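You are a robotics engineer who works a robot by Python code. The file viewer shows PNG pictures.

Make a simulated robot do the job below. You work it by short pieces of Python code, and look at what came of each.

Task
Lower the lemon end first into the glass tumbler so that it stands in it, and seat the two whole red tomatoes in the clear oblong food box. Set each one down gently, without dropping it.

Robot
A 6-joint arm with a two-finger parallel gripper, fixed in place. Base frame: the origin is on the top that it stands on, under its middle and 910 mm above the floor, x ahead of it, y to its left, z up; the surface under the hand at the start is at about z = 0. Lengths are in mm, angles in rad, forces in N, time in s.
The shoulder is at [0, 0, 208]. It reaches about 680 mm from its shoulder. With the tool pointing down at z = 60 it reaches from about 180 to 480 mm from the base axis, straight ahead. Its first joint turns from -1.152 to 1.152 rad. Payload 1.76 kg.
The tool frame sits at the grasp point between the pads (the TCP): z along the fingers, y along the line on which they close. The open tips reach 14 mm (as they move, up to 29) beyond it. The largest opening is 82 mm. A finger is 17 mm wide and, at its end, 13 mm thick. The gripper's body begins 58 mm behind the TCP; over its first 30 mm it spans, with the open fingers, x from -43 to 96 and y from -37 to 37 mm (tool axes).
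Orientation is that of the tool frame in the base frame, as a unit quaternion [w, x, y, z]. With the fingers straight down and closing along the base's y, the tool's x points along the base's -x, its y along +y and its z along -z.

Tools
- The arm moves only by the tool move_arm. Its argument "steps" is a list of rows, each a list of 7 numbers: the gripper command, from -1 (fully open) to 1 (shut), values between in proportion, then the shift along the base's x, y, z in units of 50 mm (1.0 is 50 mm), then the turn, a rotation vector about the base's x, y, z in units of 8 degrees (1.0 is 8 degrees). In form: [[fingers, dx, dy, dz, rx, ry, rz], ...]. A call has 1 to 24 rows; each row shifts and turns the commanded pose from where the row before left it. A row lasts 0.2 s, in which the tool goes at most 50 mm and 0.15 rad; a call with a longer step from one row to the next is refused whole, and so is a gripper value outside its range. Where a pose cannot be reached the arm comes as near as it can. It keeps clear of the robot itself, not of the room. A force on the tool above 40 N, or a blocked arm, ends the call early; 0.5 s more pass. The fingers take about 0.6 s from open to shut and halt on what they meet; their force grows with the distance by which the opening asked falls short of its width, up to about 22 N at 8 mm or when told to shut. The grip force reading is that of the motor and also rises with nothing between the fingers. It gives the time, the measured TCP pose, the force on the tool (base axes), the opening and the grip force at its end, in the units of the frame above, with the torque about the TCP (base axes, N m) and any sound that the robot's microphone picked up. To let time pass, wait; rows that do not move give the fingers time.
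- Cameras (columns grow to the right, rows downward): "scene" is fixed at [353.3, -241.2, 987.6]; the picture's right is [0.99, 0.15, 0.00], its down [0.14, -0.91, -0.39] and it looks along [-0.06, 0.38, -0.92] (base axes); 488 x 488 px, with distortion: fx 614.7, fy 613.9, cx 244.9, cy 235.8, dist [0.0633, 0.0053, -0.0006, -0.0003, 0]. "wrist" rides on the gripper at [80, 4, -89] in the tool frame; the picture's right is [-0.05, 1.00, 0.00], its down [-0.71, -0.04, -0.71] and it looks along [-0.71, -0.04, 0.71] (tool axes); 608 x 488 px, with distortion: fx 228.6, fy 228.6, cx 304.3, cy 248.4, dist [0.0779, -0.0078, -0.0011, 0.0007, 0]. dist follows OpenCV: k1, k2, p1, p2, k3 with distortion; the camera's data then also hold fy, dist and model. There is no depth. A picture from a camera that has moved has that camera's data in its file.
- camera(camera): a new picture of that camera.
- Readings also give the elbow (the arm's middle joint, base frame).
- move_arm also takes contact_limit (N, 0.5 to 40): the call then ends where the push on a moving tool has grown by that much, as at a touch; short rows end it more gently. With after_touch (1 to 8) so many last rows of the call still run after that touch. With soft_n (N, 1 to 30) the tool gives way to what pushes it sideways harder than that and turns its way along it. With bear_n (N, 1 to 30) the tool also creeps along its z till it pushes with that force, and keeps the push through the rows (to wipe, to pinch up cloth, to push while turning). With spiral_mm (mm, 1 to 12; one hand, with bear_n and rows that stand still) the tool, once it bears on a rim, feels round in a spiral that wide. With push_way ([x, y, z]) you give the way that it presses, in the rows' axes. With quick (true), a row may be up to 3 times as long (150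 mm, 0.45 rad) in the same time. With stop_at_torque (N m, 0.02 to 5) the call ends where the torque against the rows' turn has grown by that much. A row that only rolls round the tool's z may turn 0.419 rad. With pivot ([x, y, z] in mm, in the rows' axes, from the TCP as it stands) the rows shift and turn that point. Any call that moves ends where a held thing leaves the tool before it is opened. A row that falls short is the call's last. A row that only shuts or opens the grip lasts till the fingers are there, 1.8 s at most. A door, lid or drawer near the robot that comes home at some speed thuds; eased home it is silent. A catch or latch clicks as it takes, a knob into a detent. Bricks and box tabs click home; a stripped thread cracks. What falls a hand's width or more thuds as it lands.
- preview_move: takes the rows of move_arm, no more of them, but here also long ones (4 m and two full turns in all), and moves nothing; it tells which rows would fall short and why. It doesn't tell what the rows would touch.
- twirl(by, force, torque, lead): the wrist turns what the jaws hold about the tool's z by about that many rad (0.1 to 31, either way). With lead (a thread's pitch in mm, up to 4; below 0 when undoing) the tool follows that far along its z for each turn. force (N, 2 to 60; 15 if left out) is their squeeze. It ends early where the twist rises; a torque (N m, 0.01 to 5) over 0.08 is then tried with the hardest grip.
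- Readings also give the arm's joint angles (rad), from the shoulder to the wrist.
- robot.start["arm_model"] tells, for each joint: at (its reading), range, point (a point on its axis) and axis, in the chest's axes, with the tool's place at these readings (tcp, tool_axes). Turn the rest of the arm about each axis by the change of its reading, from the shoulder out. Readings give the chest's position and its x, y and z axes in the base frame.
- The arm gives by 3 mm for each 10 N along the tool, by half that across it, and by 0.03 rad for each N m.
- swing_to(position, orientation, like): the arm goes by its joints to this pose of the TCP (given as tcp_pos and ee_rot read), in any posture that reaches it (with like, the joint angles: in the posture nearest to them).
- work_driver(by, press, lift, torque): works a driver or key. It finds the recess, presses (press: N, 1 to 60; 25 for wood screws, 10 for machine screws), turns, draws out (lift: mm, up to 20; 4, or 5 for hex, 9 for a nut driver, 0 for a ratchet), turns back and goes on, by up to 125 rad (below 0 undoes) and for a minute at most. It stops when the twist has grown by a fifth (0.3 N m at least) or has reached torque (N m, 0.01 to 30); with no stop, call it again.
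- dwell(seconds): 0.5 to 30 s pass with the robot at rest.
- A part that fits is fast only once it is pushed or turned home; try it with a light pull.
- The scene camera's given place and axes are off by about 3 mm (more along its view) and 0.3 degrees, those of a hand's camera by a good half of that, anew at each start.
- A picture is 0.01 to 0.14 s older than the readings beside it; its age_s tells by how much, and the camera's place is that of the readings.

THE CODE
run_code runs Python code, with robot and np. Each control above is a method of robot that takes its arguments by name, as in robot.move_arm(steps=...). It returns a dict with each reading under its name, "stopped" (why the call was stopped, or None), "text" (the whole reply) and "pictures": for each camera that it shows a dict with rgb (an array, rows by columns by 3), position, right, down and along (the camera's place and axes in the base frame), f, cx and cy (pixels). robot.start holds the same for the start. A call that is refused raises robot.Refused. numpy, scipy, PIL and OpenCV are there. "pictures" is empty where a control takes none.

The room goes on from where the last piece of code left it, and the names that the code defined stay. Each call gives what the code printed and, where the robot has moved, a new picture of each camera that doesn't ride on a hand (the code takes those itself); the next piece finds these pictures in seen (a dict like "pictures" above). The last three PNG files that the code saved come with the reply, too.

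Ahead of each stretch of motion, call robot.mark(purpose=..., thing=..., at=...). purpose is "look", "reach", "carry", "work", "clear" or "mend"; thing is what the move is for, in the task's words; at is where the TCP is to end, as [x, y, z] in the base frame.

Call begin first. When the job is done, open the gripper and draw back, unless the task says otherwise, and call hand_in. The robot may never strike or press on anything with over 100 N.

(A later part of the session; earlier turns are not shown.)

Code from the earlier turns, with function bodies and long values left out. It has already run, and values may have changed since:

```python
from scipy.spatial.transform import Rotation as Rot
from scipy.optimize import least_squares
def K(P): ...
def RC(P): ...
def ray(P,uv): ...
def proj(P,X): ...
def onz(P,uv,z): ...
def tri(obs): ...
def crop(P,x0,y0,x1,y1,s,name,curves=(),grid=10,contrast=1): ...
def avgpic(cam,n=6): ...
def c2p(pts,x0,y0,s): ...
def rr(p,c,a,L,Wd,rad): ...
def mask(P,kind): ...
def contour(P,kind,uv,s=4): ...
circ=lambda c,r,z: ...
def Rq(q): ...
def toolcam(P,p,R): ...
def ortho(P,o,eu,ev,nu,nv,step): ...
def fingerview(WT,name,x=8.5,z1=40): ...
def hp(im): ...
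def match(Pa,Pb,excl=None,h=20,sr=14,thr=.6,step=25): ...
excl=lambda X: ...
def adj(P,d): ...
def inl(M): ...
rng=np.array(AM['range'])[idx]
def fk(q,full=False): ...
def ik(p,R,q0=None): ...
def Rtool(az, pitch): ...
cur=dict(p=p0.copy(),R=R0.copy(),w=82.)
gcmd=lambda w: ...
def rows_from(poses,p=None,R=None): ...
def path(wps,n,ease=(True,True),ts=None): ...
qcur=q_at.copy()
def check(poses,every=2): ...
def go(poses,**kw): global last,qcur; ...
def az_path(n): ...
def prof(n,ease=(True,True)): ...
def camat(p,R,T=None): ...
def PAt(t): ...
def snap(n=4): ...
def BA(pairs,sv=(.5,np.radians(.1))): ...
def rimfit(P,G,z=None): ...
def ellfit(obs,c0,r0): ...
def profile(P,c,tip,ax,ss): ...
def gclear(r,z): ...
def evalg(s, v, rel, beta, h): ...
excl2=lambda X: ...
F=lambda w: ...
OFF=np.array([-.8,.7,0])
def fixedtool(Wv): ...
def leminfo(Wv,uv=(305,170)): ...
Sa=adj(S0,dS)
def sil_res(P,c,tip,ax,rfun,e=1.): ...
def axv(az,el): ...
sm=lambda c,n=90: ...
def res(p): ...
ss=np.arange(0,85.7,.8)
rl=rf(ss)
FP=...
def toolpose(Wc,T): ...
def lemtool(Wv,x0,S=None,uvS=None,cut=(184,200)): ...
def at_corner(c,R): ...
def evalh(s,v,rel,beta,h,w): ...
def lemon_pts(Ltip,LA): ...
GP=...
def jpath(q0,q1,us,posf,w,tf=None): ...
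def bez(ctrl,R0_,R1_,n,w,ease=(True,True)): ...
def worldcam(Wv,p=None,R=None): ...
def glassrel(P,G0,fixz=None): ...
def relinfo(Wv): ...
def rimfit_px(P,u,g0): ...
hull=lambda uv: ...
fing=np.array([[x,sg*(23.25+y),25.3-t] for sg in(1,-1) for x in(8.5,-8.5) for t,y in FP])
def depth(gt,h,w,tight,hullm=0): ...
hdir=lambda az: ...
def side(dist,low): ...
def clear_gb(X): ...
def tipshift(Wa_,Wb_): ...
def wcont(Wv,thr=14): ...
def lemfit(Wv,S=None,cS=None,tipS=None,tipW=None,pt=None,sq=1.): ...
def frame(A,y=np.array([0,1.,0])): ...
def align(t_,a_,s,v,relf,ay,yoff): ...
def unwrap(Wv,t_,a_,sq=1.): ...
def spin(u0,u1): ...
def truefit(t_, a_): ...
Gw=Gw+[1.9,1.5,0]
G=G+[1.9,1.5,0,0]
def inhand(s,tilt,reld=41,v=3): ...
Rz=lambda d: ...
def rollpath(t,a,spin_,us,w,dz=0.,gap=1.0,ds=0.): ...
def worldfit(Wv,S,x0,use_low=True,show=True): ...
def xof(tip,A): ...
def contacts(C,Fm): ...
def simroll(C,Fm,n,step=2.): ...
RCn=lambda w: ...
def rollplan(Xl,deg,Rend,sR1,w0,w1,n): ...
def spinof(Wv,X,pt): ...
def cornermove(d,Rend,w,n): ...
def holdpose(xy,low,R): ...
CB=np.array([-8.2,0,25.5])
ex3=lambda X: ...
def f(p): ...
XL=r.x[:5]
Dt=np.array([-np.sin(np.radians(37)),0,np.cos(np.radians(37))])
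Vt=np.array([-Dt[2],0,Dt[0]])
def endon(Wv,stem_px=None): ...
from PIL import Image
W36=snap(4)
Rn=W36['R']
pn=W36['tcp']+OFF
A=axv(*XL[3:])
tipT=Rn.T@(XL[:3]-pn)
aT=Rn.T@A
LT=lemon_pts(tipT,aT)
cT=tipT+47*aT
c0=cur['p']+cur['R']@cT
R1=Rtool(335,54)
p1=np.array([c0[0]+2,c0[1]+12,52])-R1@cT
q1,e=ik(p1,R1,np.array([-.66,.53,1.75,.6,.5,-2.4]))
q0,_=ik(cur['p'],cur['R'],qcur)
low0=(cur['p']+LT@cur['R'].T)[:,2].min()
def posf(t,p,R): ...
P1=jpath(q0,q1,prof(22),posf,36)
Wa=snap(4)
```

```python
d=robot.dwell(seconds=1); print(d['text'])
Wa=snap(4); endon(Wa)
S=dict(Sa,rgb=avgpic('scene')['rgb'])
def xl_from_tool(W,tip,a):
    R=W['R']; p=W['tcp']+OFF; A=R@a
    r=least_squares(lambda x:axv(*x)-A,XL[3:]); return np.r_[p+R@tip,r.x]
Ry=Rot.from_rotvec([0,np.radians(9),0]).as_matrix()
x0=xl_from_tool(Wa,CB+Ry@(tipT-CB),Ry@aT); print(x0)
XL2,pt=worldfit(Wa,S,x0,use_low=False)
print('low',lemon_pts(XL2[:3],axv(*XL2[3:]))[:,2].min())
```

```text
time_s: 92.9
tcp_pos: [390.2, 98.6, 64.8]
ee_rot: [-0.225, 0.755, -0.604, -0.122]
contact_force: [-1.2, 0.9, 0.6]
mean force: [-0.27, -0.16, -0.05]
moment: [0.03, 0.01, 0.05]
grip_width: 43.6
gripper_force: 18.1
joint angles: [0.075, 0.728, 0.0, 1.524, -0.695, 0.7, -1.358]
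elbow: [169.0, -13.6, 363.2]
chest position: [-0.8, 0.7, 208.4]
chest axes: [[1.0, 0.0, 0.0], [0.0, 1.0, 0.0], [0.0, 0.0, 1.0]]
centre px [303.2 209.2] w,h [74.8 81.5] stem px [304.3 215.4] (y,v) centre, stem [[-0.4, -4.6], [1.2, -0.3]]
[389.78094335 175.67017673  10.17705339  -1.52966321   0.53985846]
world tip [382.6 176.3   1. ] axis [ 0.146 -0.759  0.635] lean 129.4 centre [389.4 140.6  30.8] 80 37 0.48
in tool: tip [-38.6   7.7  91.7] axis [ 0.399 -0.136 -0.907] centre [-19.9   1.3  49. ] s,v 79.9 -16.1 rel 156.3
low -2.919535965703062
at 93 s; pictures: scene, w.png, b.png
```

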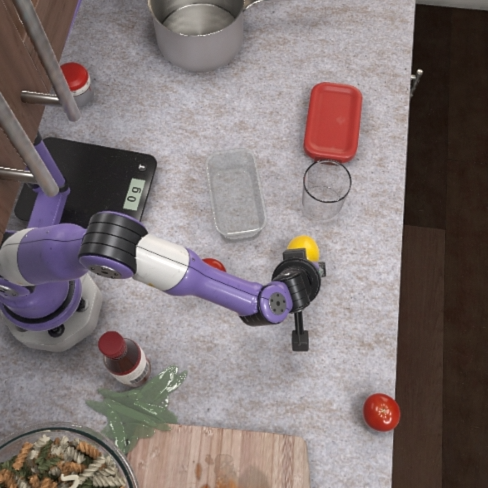

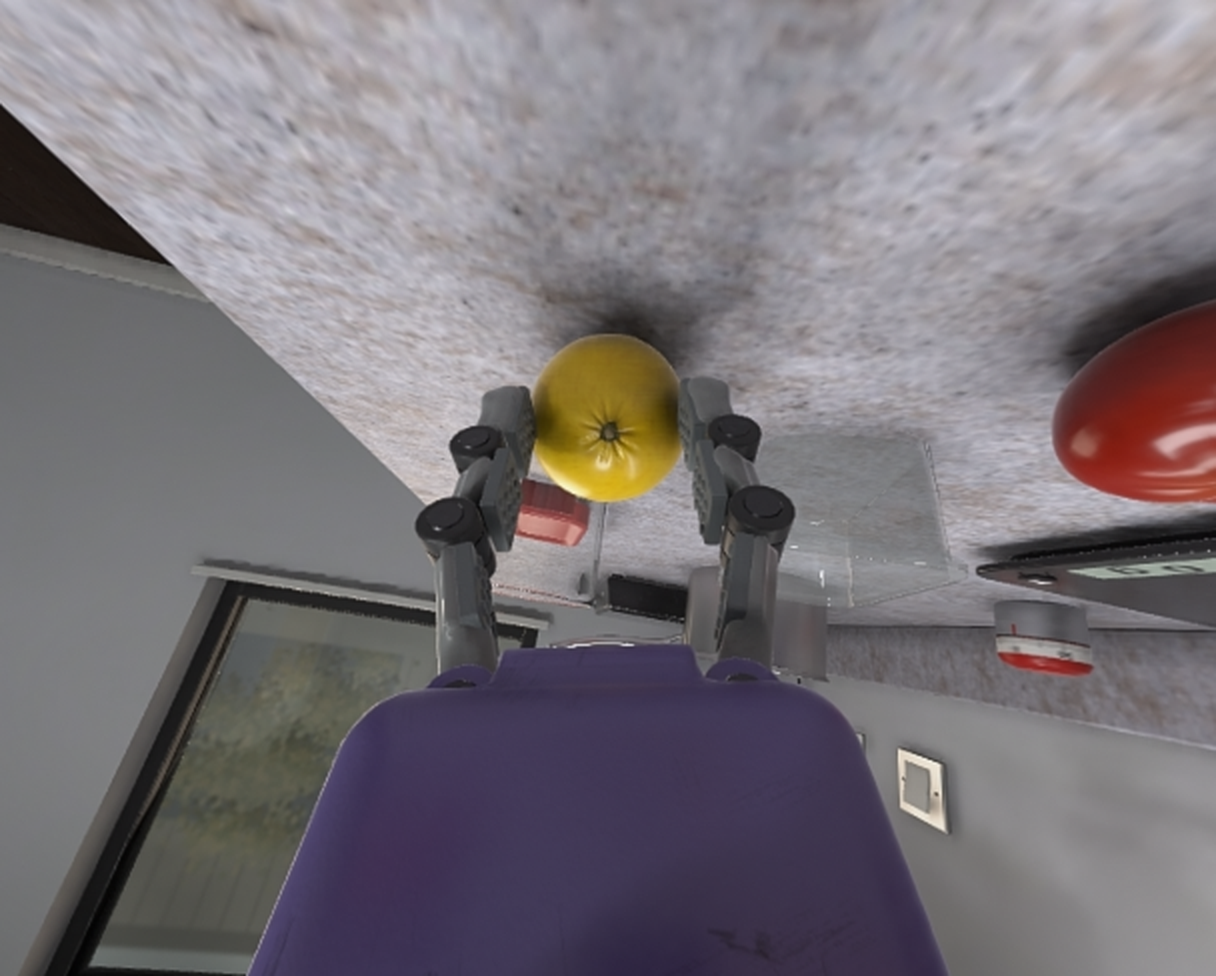

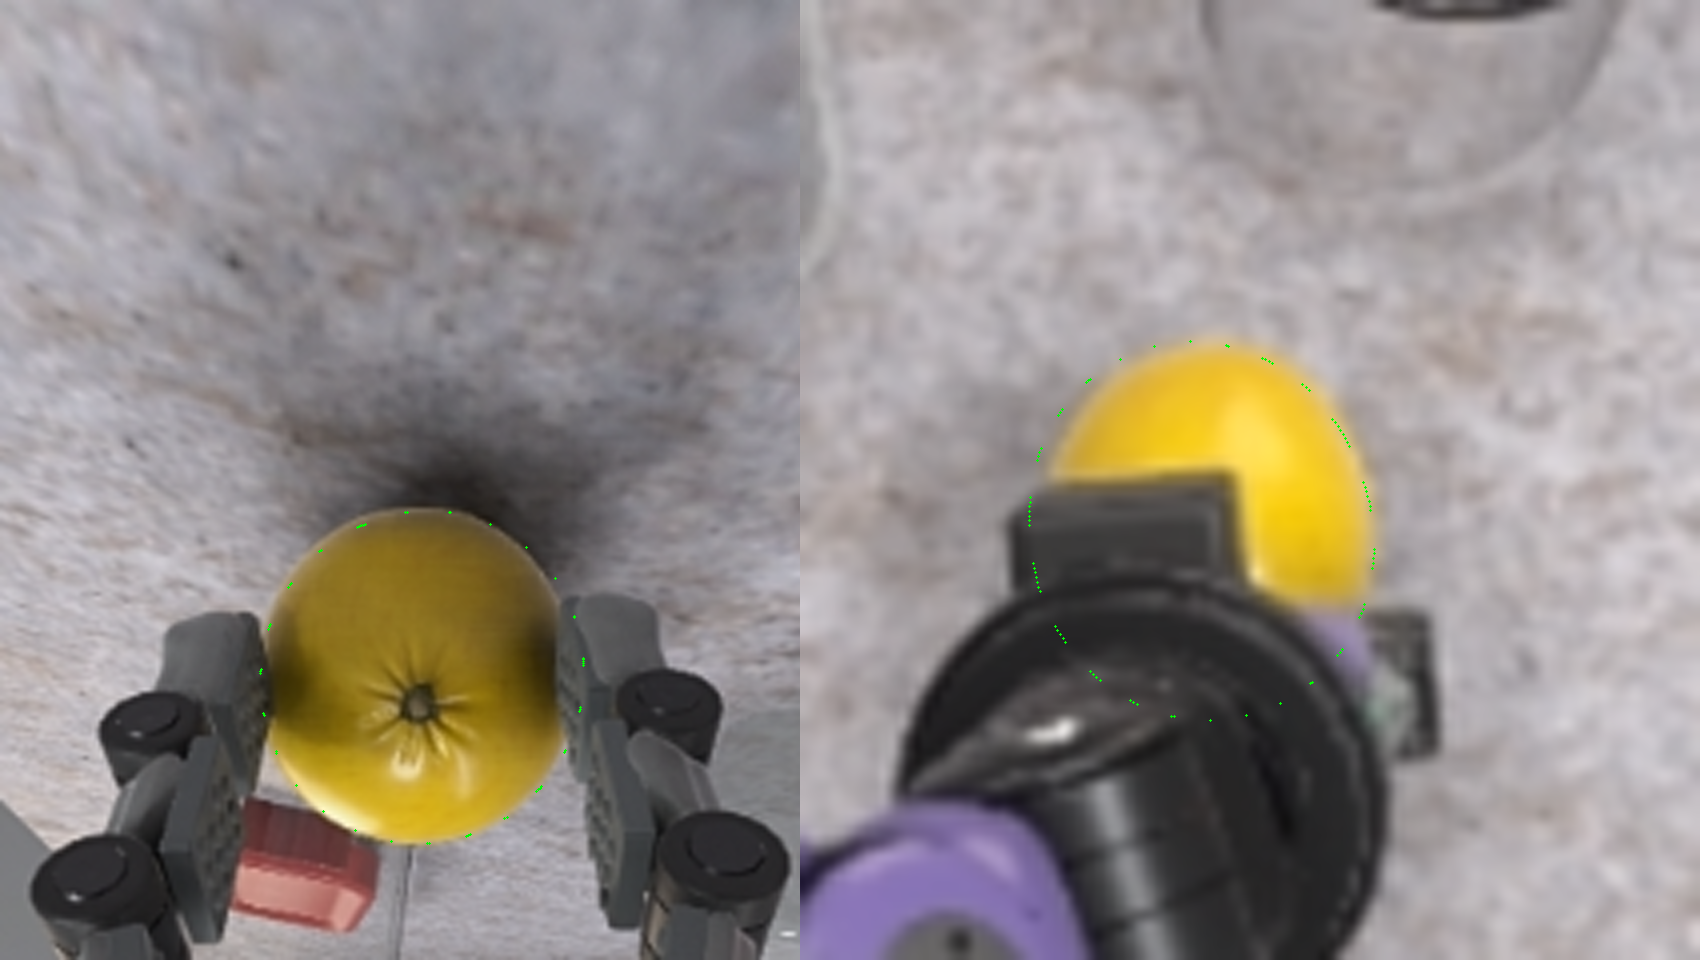

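```python
Rn=Wa['R']; pn=Wa['tcp']+OFF
for th in (6,9,12,15,18):
    Ry=Rot.from_rotvec([0,np.radians(th),0]).as_matrix()
    for sl in (0,1):
        L=lemon_pts(CB+Ry@(tipT-sl*aT-CB),Ry@aT); T=fixedtool(Wa); u=proj(T,L)
        print(th,sl,'low',round((pn+L@Rn.T)[:,2].min(),1),'v range',np.round([u[:,1].min(),u[:,1].max()],1),'stem',np.round(proj(T,[CB+Ry@(tipT+(85-sl)*aT-CB)])[0],1))
u=proj(T,LT); print('before',np.round([u[:,1].min(),u[:,1].max()],1),np.round(proj(T,[tipT+85*aT])[0],1))
for W_ in (W36,Wa):
    c=contour(W_,'y',(318,210)); print(c[:,1].min(),c[:,1].max())
def fingpts(w):
    f=fing.copy(); f[:,1]+=np.sign(f[:,1])*(w-46.5)/2; f[:,2]+=F(w)-F(46.5); return f
print(np.round(fing[:21],1))
def maxdepth(w,pitch,h,rin=36.4):
    R=Rtool(0,pitch); X=(fingpts(w)-(CB+[0,0,F(w)-F(45.5)]))@R.T+[-h,0,0]
    # densify
    X=np.concatenate([X[:-1]+(X[1:]-X[:-1])*t for t in np.linspace(0,1,8)])
    rho=np.hypot(X[:,0],X[:,1])
    for d in np.arange(0,30,.1):
        z=X[:,2]-d; m=z<-.5
        if (rho[m]>rin+z[m]*.063).any(): return round(d,1)
for rin in (36.4,37.4):
  for w in (43.6,46.5):
    print('rin',rin,'w',w)
    for pitch in (45,50,55,60,65,70,80): print(pitch,[float(maxdepth(w,pitch,h,rin)) for h in (0,1,2,3,4,5,6,7)])
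```

```text
6 0 low 3.4 v range [167.4 252.1] stem [298.8 213.7]
6 1 low 2.9 v range [167.6 251.8] stem [298.8 213.6]
9 0 low 2.0 v range [165.9 251.1] stem [298.8 215.5]
9 1 low 1.5 v range [166.  250.7] stem [298.9 215.3]
12 0 low 0.7 v range [164.4 250.1] stem [298.9 217.2]
12 1 low 0.2 v range [164.5 249.7] stem [299.  216.9]
15 0 low -0.5 v range [162.8 249.2] stem [299.  218.9]
15 1 low -1.1 v range [162.8 248.7] stem [299.  218.5]
18 0 low -1.8 v range [160.8 248.4] stem [299.1 220.6]
18 1 low -2.4 v range [160.8 247.8] stem [299.1 220.1]
before [170.1 254.5] [298.6 210.3]
172.875 253.875
168.625 250.125
[[ 8.5 28.8 27. ]
 [ 8.5 31.8 26.3]
 [ 8.5 34.4 24.8]
 [ 8.5 35.6 22.8]
 [ 8.5 35.8 20.3]
 [ 8.5 35.6 17. ]
 [ 8.5 35.2 13.3]
 [ 8.5 35.2  8.3]
 [ 8.5 33.8  8.2]
 [ 8.5 35.5  8. ]
 [ 8.5 37.   7.4]
 [ 8.5 38.2  6.4]
 [ 8.5 39.2  5.1]
 [ 8.5 39.8  3.6]
 [ 8.5 40.   2. ]
 [ 8.5 39.8  0.4]
 [ 8.5 39.2 -1.1]
 [ 8.5 38.2 -2.4]
 [ 8.5 37.  -3.4]
 [ 8.5 35.5 -4. ]
 [ 8.5 33.8 -4.2]]
rin 36.4 w 43.6
45 [12.7, 12.6, 11.9, 10.9, 9.9, 8.5, 7.1, 5.9]
50 [13.8, 13.7, 13.6, 12.9, 11.8, 10.4, 8.8, 7.1]
55 [12.9, 14.8, 14.7, 14.6, 14.0, 12.6, 10.8, 8.8]
60 [10.6, 12.0, 15.6, 15.6, 15.4, 15.1, 13.3, 11.4]
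65 [8.6, 9.4, 11.5, 16.5, 16.4, 16.2, 16.1, 14.0]
70 [6.8, 7.6, 8.4, 11.5, 16.5, 17.0, 16.9, 16.7]
80 [3.8, 4.0, 4.8, 5.7, 7.9, 12.9, 17.6, 17.9]
rin 36.4 w 46.5
45 [9.3, 7.4, 5.6, 3.9, 3.1, 2.4, 2.1, 1.9]
50 [11.2, 9.6, 7.0, 4.8, 3.7, 2.7, 2.3, 2.1]
55 [10.4, 10.5, 8.5, 6.0, 4.2, 3.0, 2.4, 2.2]
60 [9.0, 9.2, 9.4, 7.2, 4.8, 3.5, 2.6, 2.3]
65 [7.5, 7.7, 7.9, 8.1, 5.8, 4.0, 2.7, 2.5]
70 [5.9, 6.2, 6.6, 6.8, 7.0, 4.7, 3.0, 2.6]
80 [2.9, 3.1, 3.5, 3.8, 4.0, 4.2, 4.2, 3.0]
rin 37.4 w 43.6
45 [13.0, 12.8, 12.7, 12.7, 12.4, 11.4, 10.4, 9.3]
50 [14.1, 14.0, 13.9, 13.8, 13.7, 13.4, 12.3, 11.2]
55 [15.3, 15.2, 15.0, 14.9, 14.8, 14.7, 14.6, 13.2]
60 [16.4, 16.3, 16.1, 15.9, 15.8, 15.6, 15.6, 15.4]
65 [16.1, 17.3, 17.1, 17.0, 16.7, 16.6, 16.5, 16.3]
70 [10.1, 16.2, 18.0, 17.8, 17.6, 17.5, 17.2, 17.2]
80 [5.2, 6.3, 12.5, 18.3, 19.0, 18.9, 18.7, 18.6]
rin 37.4 w 46.5
45 [12.6, 11.9, 10.9, 9.9, 8.5, 7.0, 5.6, 4.2]
50 [13.4, 13.6, 12.9, 11.8, 10.3, 8.8, 6.7, 4.9]
55 [11.5, 12.2, 14.6, 14.0, 12.6, 10.8, 8.5, 6.2]
60 [9.6, 10.6, 11.1, 15.4, 15.1, 13.3, 11.4, 8.1]
65 [8.1, 8.6, 9.4, 10.5, 15.0, 16.1, 13.9, 11.4]
70 [6.6, 6.8, 7.6, 8.4, 10.4, 14.8, 16.7, 13.2]
80 [3.5, 3.8, 4.2, 4.8, 5.7, 6.9, 11.3, 15.4]
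at 93 s; pictures: none, as the robot has not moved
```

```python
Ry=Rot.from_rotvec([0,np.radians(9),0]).as_matrix()
tip2,a2=CB+Ry@(tipT-.7*aT-CB),Ry@aT; LT2=lemon_pts(tip2,a2); cT2=tip2+47*a2
c0=cur['p']+cur['R']@cT2
R1=Rtool(335,60); p1=np.array([c0[0]+2,c0[1]+8,52])-R1@cT2; q1,e=ik(p1,R1,np.array([-.66,.53,1.75,.6,.5,-2.4]))
q0,_=ik(cur['p'],cur['R'],qcur); low0=(cur['p']+LT2@cur['R'].T)[:,2].min(); print(low0)
def posf(t,p,R):
    c=np.r_[c0[:2]+t*np.array([2,8]),0]; pp=c-R@cT2; low=(pp+LT2@R.T)[:,2].min(); want=low0+2.5*t**1.5
    return pp+[0,0,want-low]
P2=jpath(q0,q1,prof(15),posf,36)
check(P2,3)
for p,R,w in P2[::2]:
    X=p+GP@R.T; print(clear_gb(X),clear_gb(p+LT2@R.T),'lemon tilt',round(np.degrees(np.arccos((R@a2)[2]))))
t=robot.preview_move(steps=rows_from(P2))['text']; print(t)
if 'every row' in t:
    robot.mark(purpose="carry",thing="lemon",at=[float(x) for x in P2[-1][0]])
    r=go(P2); Wb=snap(4); endon(Wb)
```

```text
0.4319582593345004
max step 5.611589789743066 0.11118699484556809
0 [392. 101.  65.] [ 0.06  0.72  1.52 -0.67  0.7  -1.38] 0.0 [[171, -10, 365], [341, -20, 261], [374, 10, 236]] cam [409. -20.  93.]
3 [393. 107.  71.] [-0.05  0.64  1.58 -0.45  0.71 -1.59] 0.0 [[156, 8, 379], [330, 18, 280], [366, 42, 253]] cam [421.  -4. 121.]
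6 [393. 118.  83.] [-0.23  0.55  1.63 -0.13  0.7  -1.87] 0.0 [[138, 32, 392], [310, 72, 299], [350, 88, 270]] cam [432.  28. 160.]
9 [391. 130.  92.] [-0.42  0.52  1.65  0.19  0.67 -2.16] 0.0 [[124, 55, 396], [286, 127, 305], [329, 135, 276]] cam [434.  70. 193.]
12 [389. 142.  96.] [-0.59  0.55  1.65  0.48  0.6  -2.4 ] 0.0 [[117, 78, 392], [262, 175, 296], [306, 176, 269]] cam [429. 115. 211.]
14 [388. 146.  96.] [-0.63  0.56  1.65  0.55  0.58 -2.46] 0.0 [[116, 85, 390], [256, 188, 291], [300, 187, 265]] cam [427. 127. 214.]
(86.1, 64.3) (42.1, 48.8) lemon tilt 58
(80.9, 66.3) (43.4, 48.7) lemon tilt 53
(71.9, 69.9) (43.4, 48.6) lemon tilt 44
(61.9, 73.6) (43.5, 48.8) lemon tilt 34
(49.5, 75.8) (43.3, 49.5) lemon tilt 24
(38.2, 77.4) (43.4, 49.7) lemon tilt 14
(29.6, 78.0) (42.5, 50.1) lemon tilt 5
(26.5, 77.0) (41.8, 50.0) lemon tilt 1
every row is in reach
time_s: 95.9
tcp_pos: [389.3, 144.6, 95.0]
ee_rot: [0.045, 0.943, -0.223, 0.242]
contact_force: [0.3, 0.0, -0.5]
moment: [-0.01, -0.02, -0.01]
grip_width: 35.7
gripper_force: 0.0
joint angles: [-0.609, 0.555, 0.0, 1.649, 0.515, 0.595, -2.435]
elbow: [118.3, 80.8, 392.0]
joints allow a turn about the tool's z of: [5.411, -0.524]
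chest position: [-0.8, 0.7, 208.4]
chest axes: [[1.0, 0.0, 0.0], [0.0, 1.0, 0.0], [0.0, 0.0, 1.0]]
stopped in row 14: the held thing left the tool; the commanded pose is now the measured one
err [ 1.4 -1.  -1.4] [ 1.85  0.8  -1.26]
centre px [269.4 132.6] w,h [ 88.8 115.8] stem px [266.  135.1] (y,v) centre, stem [[-20.3, -54.2], [-16.7, -41.3]]
at 96 s; pictures: scene, w.png
```

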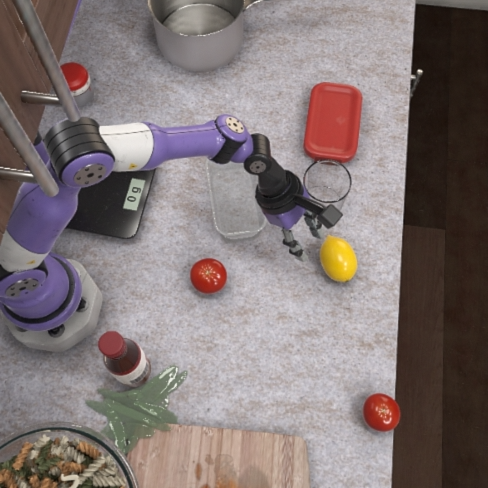

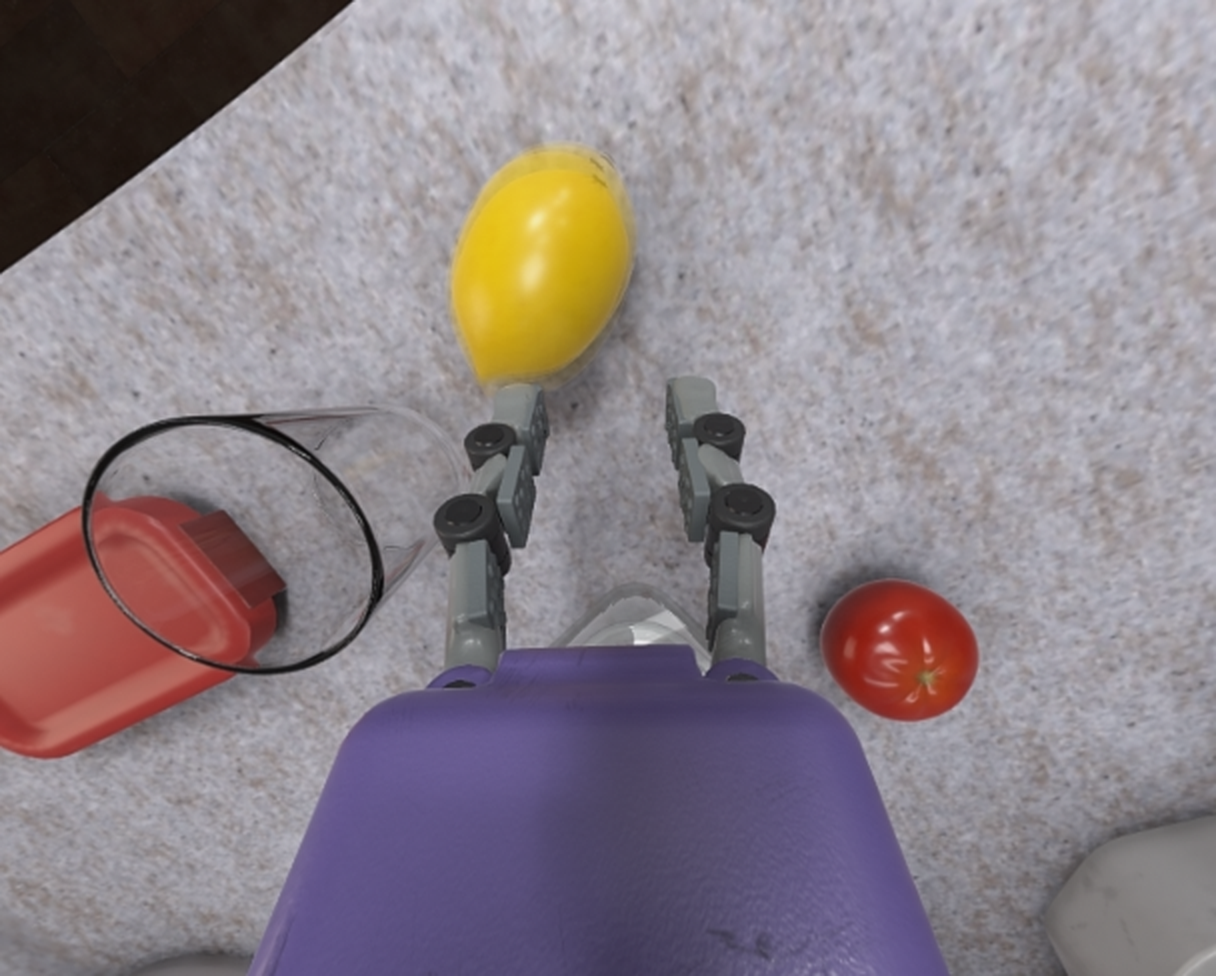

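```python
import time
for i in range(4):
    P=robot.camera(camera='scene')['pictures']['scene']; S=dict(Sa,rgb=P['rgb']); c=contour(S,'y',(338,258)); print(np.round(onz(S,[c.mean(0)],28)[0],1))
    time.sleep(.5)
Wc=snap(4); Sc=dict(Sa,rgb=avgpic('scene')['rgb'])
Image.fromarray(np.asarray(Sc['rgb']).astype(np.uint8)).resize((976,976),Image.LANCZOS).save('s.png')
```

```text
[450.3 142.8  28. ]
[450.3 142.9  28. ]
[450.4 142.9  28. ]
[450.3 142.9  28. ]
at 97 s; pictures: w.png, s.png
```

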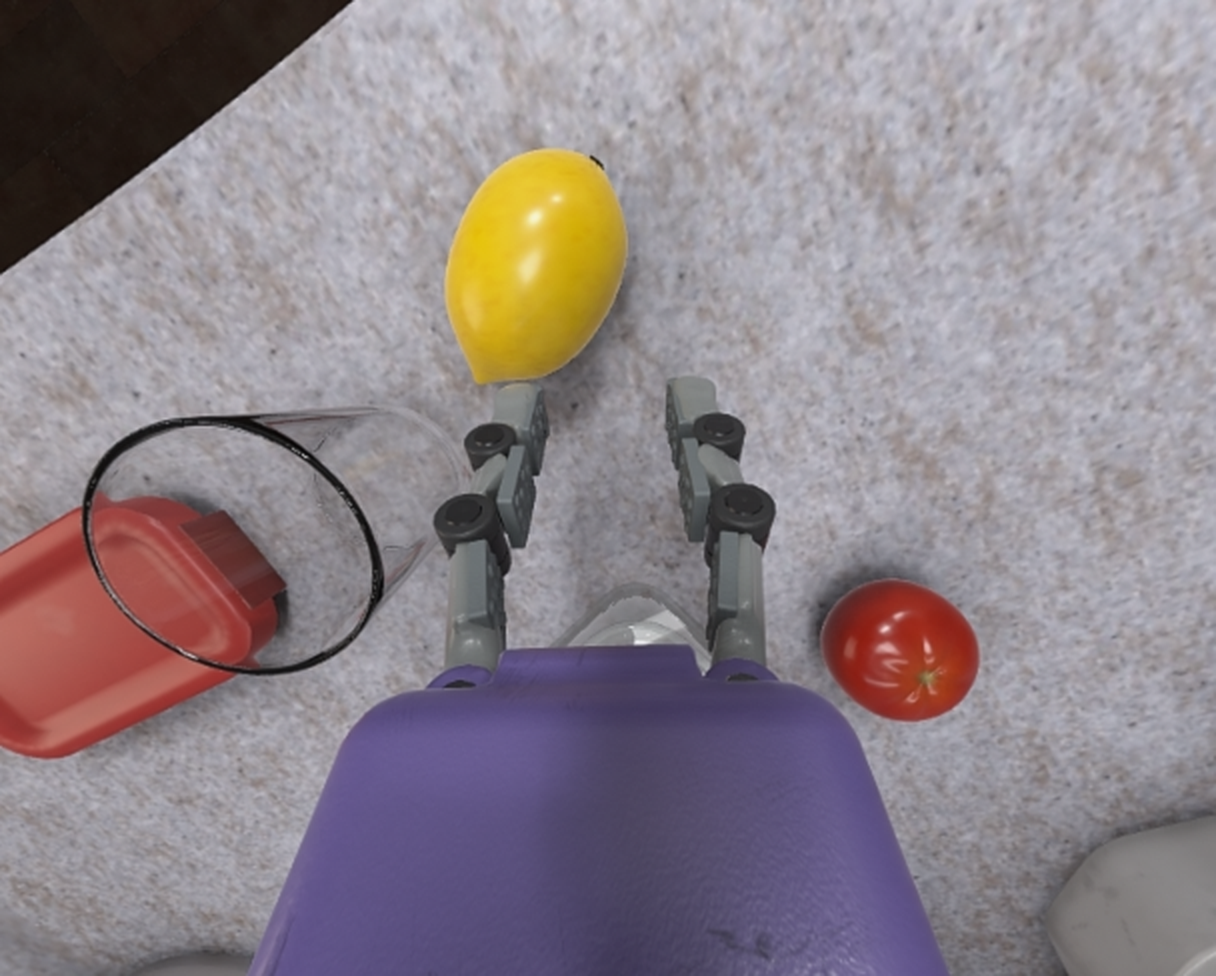

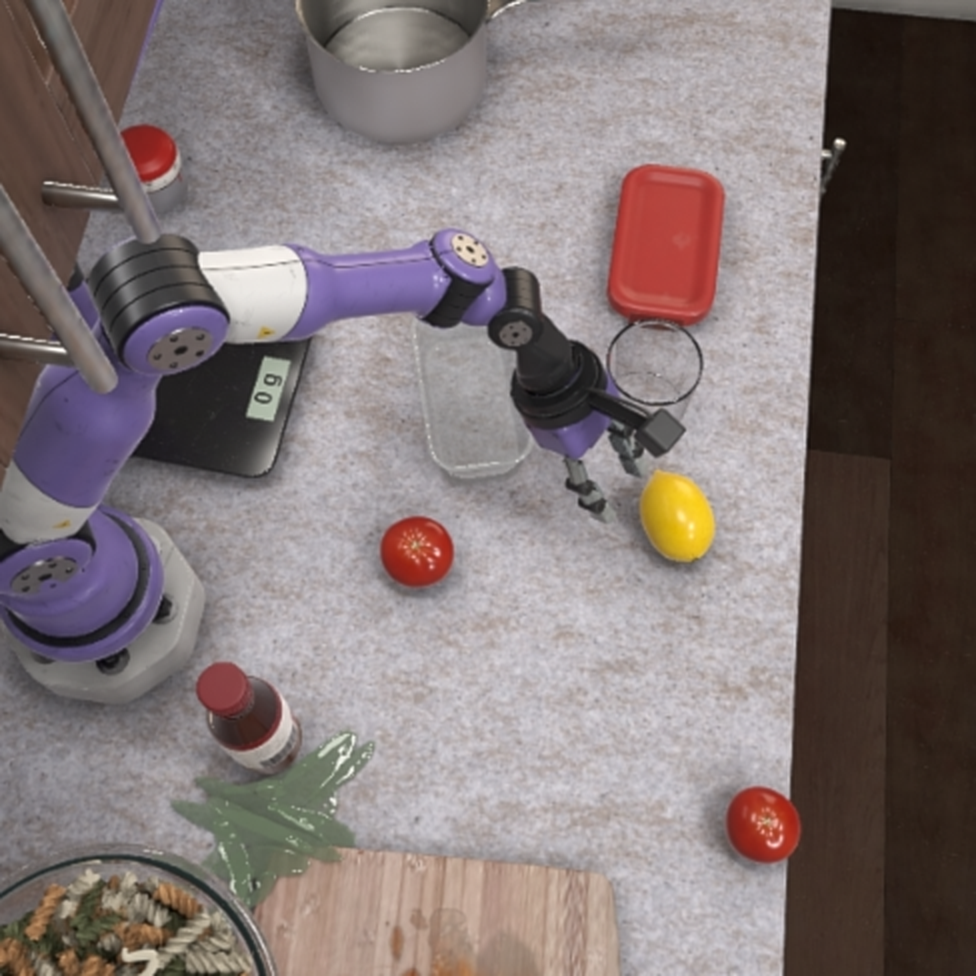

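```python
ta=onz(Sc,[[329,236]],22)[0]; st=onz(Sc,[[347,280]],33)[0]; print(ta,st)
x0=np.r_[ta,np.arctan2(*(st-ta)[1::-1]),0.12]
XL,pt=worldfit(Wc,Sc,x0,use_low=False); print(XL,np.degrees(XL[3:]))
Pw=camat(pt,Wc['R'],fixedtool(Wc)); L=lemon_pts(XL[:3],axv(*XL[3:])); print('low',L[:,2].min(),'pt',pt,Wc['tcp'])
ia=crop(Pw,210,60,330,200,7,None,curves=[hull(proj(Pw,L))],grid=10); ib=crop(Sc,310,225,370,295,14,None,curves=[hull(proj(Sc,L))],grid=10)
Image.fromarray(np.hstack([ia,ib])).save('b.png')
print('glass',glassrel(Pw,G),glassrel(Sc,G,90.3))
```

```text
[432.28302918 183.06463818  22.        ] [467.40705419 104.60724695  33.        ]
world tip [430.5 185.4  27. ] axis [ 0.453 -0.891 -0.006] lean 89.7 centre [451.8 143.5  26.7] 122 64 0.49
in tool: tip [-16.3 -52.   71.3] axis [0.708 0.599 0.375] centre [ 17.  -23.9  89. ] s,v 31.2 52.1 rel 62.1
[ 4.30530648e+02  1.85422833e+02  2.70128356e+01 -1.10037498e+00
 -5.75412788e-03] [-63.04684201  -0.32968724]
low -1.4814706973775138 pt [389.11627525 146.08448071  96.26535466] [389.3 144.6  95. ]
glass (array([414.85013293, 253.60259223,  89.42732896,  38.69699036]), np.float64(2.4000000000000004), 37, np.float64(0.43317169743392986)) (array([414.09206236, 250.47268159,  90.30000129,  38.39464192]), np.float64(2.8000000000000003), 38, np.float64(0.4347245738447068))
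at 97 s; pictures: b.png
```

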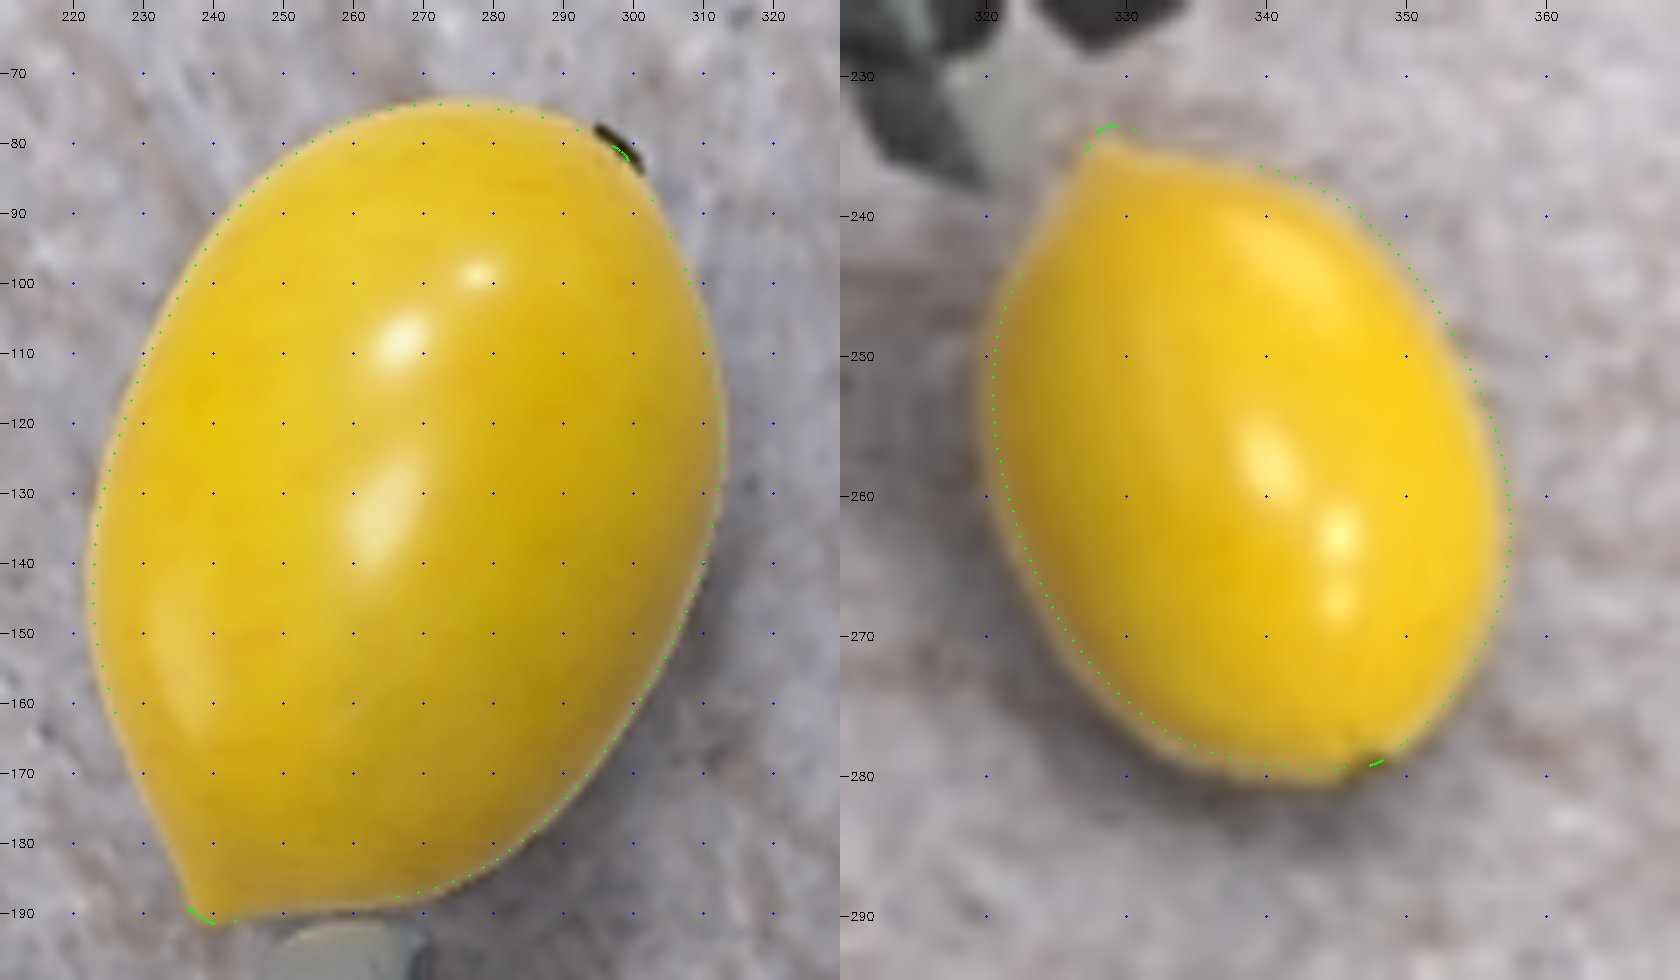

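```python
A=axv(*XL[3:]); Lc=XL[:3]+47*A-np.array([-.3,1.2,0]); Lc[2]=27.5
azL=np.degrees(XL[3])%360
print('direct end grip',[ (pp,round(ik(Lc+18.5*A-Rtool(azL,pp)@CB,Rtool(azL,pp),np.array([.2,1.2,.6,-1,.7,-1.5]))[1],1)) for pp in (135,120,105)])
Ah=hdir(azL)
def leanR(az,deg):
    R=Rtool(az,90); Rl=Rot.from_rotvec(R[:,0]*np.radians(deg)).as_matrix()@R
    return Rl
for dg in (-15,-10,10,15):
    R=leanR(azL,dg); p=Lc-R@[0,0,16]; q,e=ik(p,R,qcur); print(dg,np.round(R[:,2],2),np.round(q,2),round(e,1))
for c_,az in (((385,125),270),((385,125),260),((375,120),255)):
    for pp in (140,115,90):
        R=Rtool(az,pp); p=np.r_[c_,28]+18.5*hdir(az)-R@CB; q,e=ik(p,R,np.array([.1,.8,1.4,-.8,.7,-1.2])); X=p+GP@R.T
        print(c_,az,pp,np.round(q,2),round(e,1),clear_gb(X))
```

```text
direct end grip [(135, np.float64(70.9)), (120, np.float64(49.2)), (105, np.float64(25.7))]
-15 [-0.23 -0.12 -0.97] [-0.3   1.42  0.18 -0.11  1.68 -1.63] 34.1
-10 [-0.15 -0.08 -0.98] [-0.3   1.42  0.18 -0.08  1.64 -1.66] 21.1
10 [ 0.15  0.08 -0.98] [-0.29  0.96  1.06 -0.05  0.95 -1.71] 0.0
15 [ 0.23  0.12 -0.97] [-0.28  0.88  1.23 -0.07  0.78 -1.71] 0.0
(385, 125) 270 140 [ 0.3   1.08  1.26 -1.2   0.67 -1.  ] 0.0 (106.6, 64.2)
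(385, 125) 270 115 [ 0.07  0.79  1.45 -0.66  0.82 -1.13] 0.0 (106.9, 64.5)
(385, 125) 270 90 [-0.25  0.74  1.4   0.    1.   -1.32] 0.0 (76.6, 62.4)
(385, 125) 260 140 [ 0.3   0.93  1.56 -1.03  0.49 -1.1 ] 0.0 (112.4, 57.5)
(385, 125) 260 115 [ 0.06  0.71  1.6  -0.58  0.69 -1.05] 0.0 (112.8, 57.7)
(385, 125) 260 90 [-0.25  0.72  1.43  0.    0.99 -1.14] 0.0 (79.5, 54.8)
(375, 120) 255 140 [ 0.33  0.84  1.74 -0.97  0.39 -1.16] 0.0 (120.3, 53.5)
(375, 120) 255 115 [ 0.06  0.63  1.74 -0.53  0.61 -1.02] 0.0 (120.7, 53.7)
(375, 120) 255 90 [-0.25  0.67  1.52  0.    0.95 -1.06] 0.0 (86.6, 50.9)
at 97 s; pictures: none, as the robot has not moved
```

```python
def fingbox(w):
    # surface samples of both fingers (inner face, tip, outer face)
    out=[]
    for sg in (1,-1):
        for x in (-8.5,-4,0,4,8.5):
            for z in np.linspace(F(w)-45,F(w)+1.5,14): out.append([x,sg*w/2,z])
            for b,t in FP: out.append([x,sg*(w/2+t),F(w)-b])
    return np.array(out)
from scipy.spatial import cKDTree
def lemclear(X,tip,a):
    s=(X-tip)@a; rho=np.linalg.norm(X-tip-np.outer(s,a),axis=1)
    d=np.hypot(s[:,None]-ss[None],rho[:,None]-rl[None]).min(1); ins=(s>0)&(s<ss[-1])&(rho<np.interp(s,ss,rl)); return float(np.where(ins,-d,d).min())
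Rg=leanR(azL,10); pg=Lc-Rg@[0,0,16]; zt=Rg[:,2]
P3=path([((cur['p']+pg-50*zt)/2+[0,0,5],Rot.from_matrix([cur['R'],Rg]).mean([.4,.6]).as_matrix(),72),(pg-42*zt,Rg,72),(pg,Rg,72)],13,ts=np.array([0,.33,.62,1]))
check(P3,3)
print([round(lemclear(p+fingbox(w)@R.T,Lc-47*A,A),1) for p,R,w in P3]); print([round(lemclear(p+fingbox(36)@R.T,Lc-47*A,A),1) for p,R,w in P3])
print([clear_gb(p+np.r_[GP,fingbox(w)]@R.T)[0] for p,R,w in P3],'low',(pg+fingbox(54)@Rg.T)[:,2].min())
```

```text
max step 12.145003377222531 0.1431303846868792
0 [391. 144.  96.] [-0.6   0.57  1.62  0.5   0.62 -2.41] 0.0 [[120, 81, 389], [265, 180, 295], [309, 180, 268]] cam [432. 118. 211.]
3 [409. 142.  99.] [-0.47  0.64  1.42  0.33  0.83 -2.18] 0.0 [[140, 71, 379], [306, 156, 307], [352, 160, 284]] cam [451.  85. 201.]
6 [439. 138.  89.] [-0.31  0.81  1.14  0.02  1.01 -1.81] 0.0 [[175, 57, 349], [359, 116, 300], [405, 129, 281]] cam [473.  52. 173.]
9 [448. 139.  63.] [-0.28  0.91  1.06 -0.06  0.99 -1.71] 0.0 [[190, 55, 330], [374, 108, 275], [418, 124, 254]] cam [480.  47. 142.]
12 [450. 141.  43.] [-0.29  0.96  1.06 -0.05  0.95 -1.71] 0.0 [[194, 57, 321], [376, 110, 257], [420, 126, 235]] cam [481.  49. 122.]
[26.6, 26.3, 26.4, 27.5, 30.6, 28.4, 25.7, 21.7, 15.1, 9.5, 7.3, 7.4, 7.8]
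[26.4, 25.4, 23.6, 21.0, 18.6, 13.8, 8.5, 3.1, -4.4, -10.6, -11.2, -10.6, -10.2]
[27.3, 28.2, 29.8, 33.8, 42.1, 52.2, 61.5, 66.7, 64.8, 55.7, 48.0, 42.8, 40.2] low 11.001934528707075
at 97 s; pictures: none, as the robot has not moved
```

```python
robot.mark(purpose="mend",thing="lemon",at=[float(x) for x in pg])
r=go(P3); Wd=snap(4)
T=fixedtool(Wd); Rn=Wd['R']; pn=Wd['tcp']+OFF
L=(lemon_pts(Lc-47*A,A)-pn)@Rn
Image.fromarray(crop(T,220,100,390,320,4,None,curves=[hull(proj(T,L))],grid=0)).save('b.png')
```

```text
time_s: 99.6
tcp_pos: [450.7, 140.4, 44.5]
ee_rot: [-0.075, 0.849, -0.521, 0.045]
contact_force: [0.0, 0.6, 0.7]
moment: [-0.01, -0.04, 0.01]
grip_width: 71.5
gripper_force: 0.1
joint angles: [-0.279, 0.956, 0.0, 1.058, -0.061, 0.955, -1.707]
elbow: [192.9, 54.8, 321.0]
joints allow a turn about the tool's z of: [4.712, -1.222]
chest position: [-0.8, 0.7, 208.4]
chest axes: [[1.0, 0.0, 0.0], [0.0, 1.0, 0.0], [0.0, 0.0, 1.0]]
err [ 1.  -0.7  1.2] [ 0.1   0.01 -0.02]
at 100 s; pictures: scene, w.png, b.png
```

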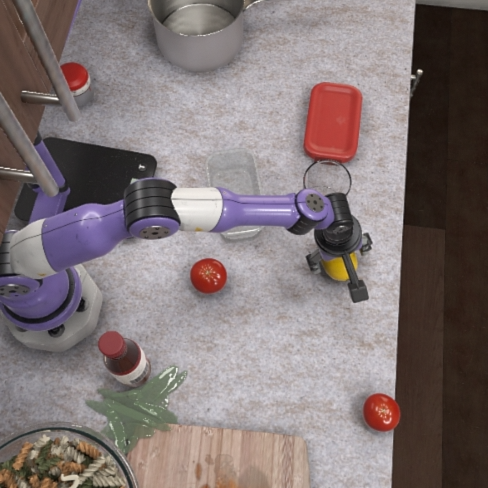

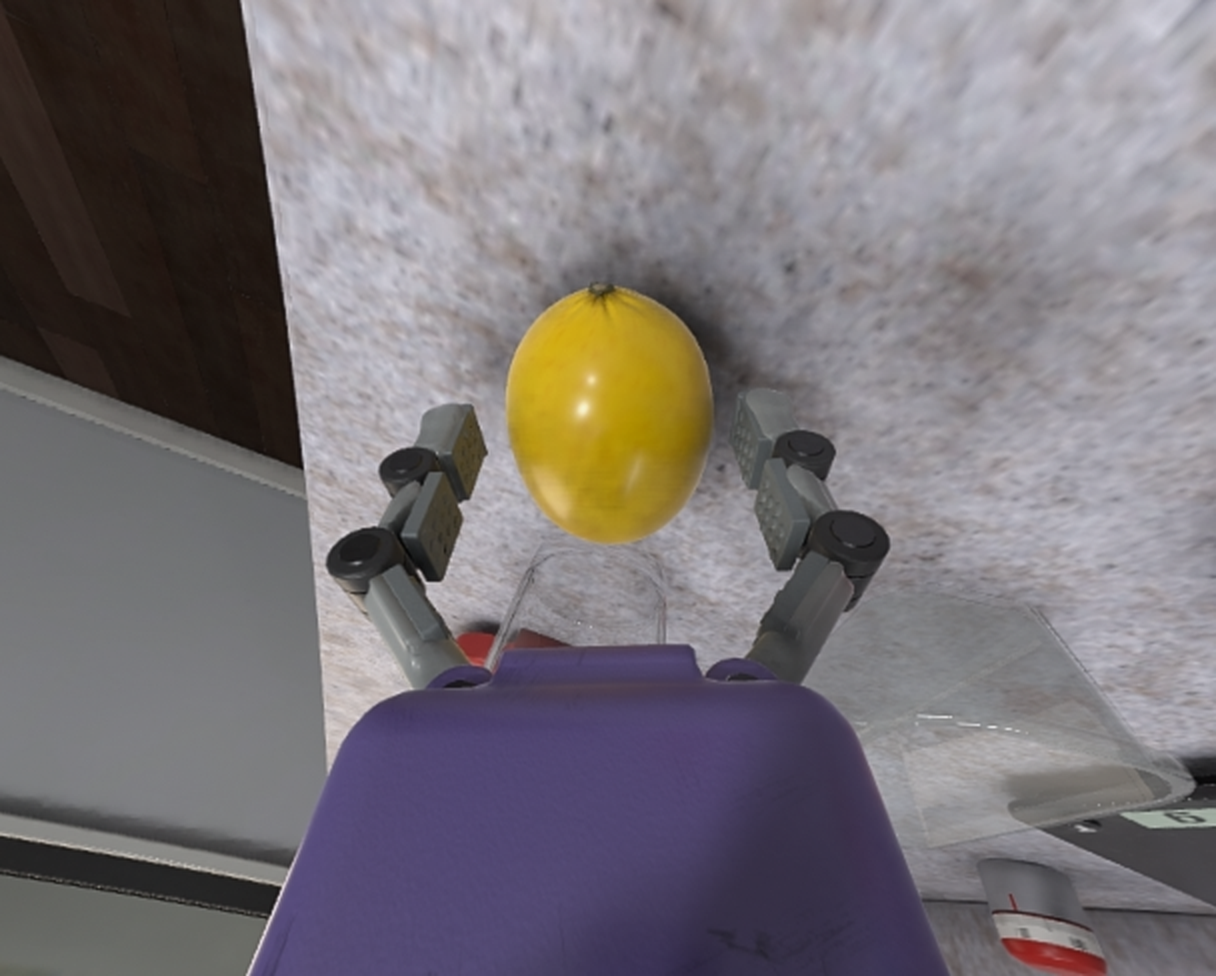

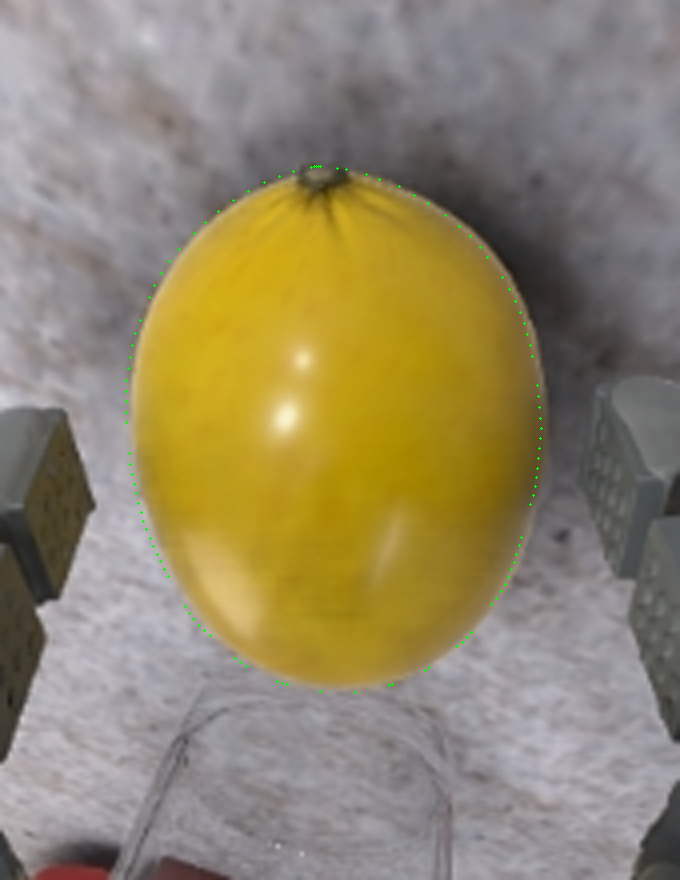

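```python
r=go([(cur['p'],cur['R'],49)])
assert 52<r['grip_width']<57
azN=265; Rp=Rz(azN-azL)@Rg; Ln=np.array([388,125,Lc[2]]); pp_=Ln-Rp@[0,0,16]
robot.mark(purpose="mend",thing="lemon",at=[float(x) for x in pp_])
r=go(bez([pg,pg+[0,0,16],pp_+[0,0,16],pp_+[0,0,3]],Rg,Rp,9,49))
r=go([(pp_+[0,0,z],Rp,49) for z in (1.8,.8,0)]+[(pp_,Rp,49)]*2,contact_limit=3)
We=snap(4)
```

```text
time_s: 101.0
tcp_pos: [451.2, 140.2, 46.5]
ee_rot: [-0.075, 0.849, -0.521, 0.045]
contact_force: [0.4, 0.0, 3.2]
mean force: [0.09, -0.01, 0.62]
moment: [-0.01, -0.01, -0.01]
grip_width: 53.7
gripper_force: 10.2
joint angles: [-0.281, 0.953, 0.0, 1.061, -0.059, 0.955, -1.709]
elbow: [194.5, 58.3, 320.6]
joints allow a turn about the tool's z of: [4.712, -1.222]
chest position: [-0.8, 0.7, 208.4]
chest axes: [[1.0, 0.0, 0.0], [0.0, 1.0, 0.0], [0.0, 0.0, 1.0]]
err [ 1.5 -0.9  3.2] [ 0.1   0.01 -0.02]
time_s: 103.2
tcp_pos: [384.3, 123.9, 47.5]
ee_rot: [0.058, -0.673, 0.735, -0.063]
contact_force: [0.1, -0.2, -1.0]
moment: [0.01, -0.01, 0.0]
grip_width: 53.7
gripper_force: 9.6
joint angles: [-0.358, 0.667, 0.0, 1.571, 0.098, 0.742, -1.196]
elbow: [151.9, 57.7, 374.3]
joints allow a turn about the tool's z of: [4.189, -1.745]
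chest position: [-0.8, 0.7, 208.4]
chest axes: [[1.0, 0.0, 0.0], [0.0, 1.0, 0.0], [0.0, 0.0, 1.0]]
err [-0.9 -1.3  1.2] [ 0.04  0.17 -0.04]
time_s: 104.4
tcp_pos: [385.2, 123.2, 44.6]
ee_rot: [0.059, -0.674, 0.734, -0.063]
contact_force: [-0.8, 0.7, -0.3]
moment: [0.02, -0.03, 0.02]
grip_width: 53.7
gripper_force: 9.1
joint angles: [-0.358, 0.672, 0.0, 1.573, 0.098, 0.737, -1.197]
elbow: [150.3, 57.9, 372.6]
joints allow a turn about the tool's z of: [4.189, -1.745]
chest position: [-0.8, 0.7, 208.4]
chest axes: [[1.0, 0.0, 0.0], [0.0, 1.0, 0.0], [0.0, 0.0, 1.0]]
stopped in row 4: the force on the tool changed by as much as was asked; the commanded pose now lies on the row's line, as far along as the tool got
err [-0.  -2.   1.3] [0.1  0.09 0.13]
at 104 s; pictures: scene, w.png
```

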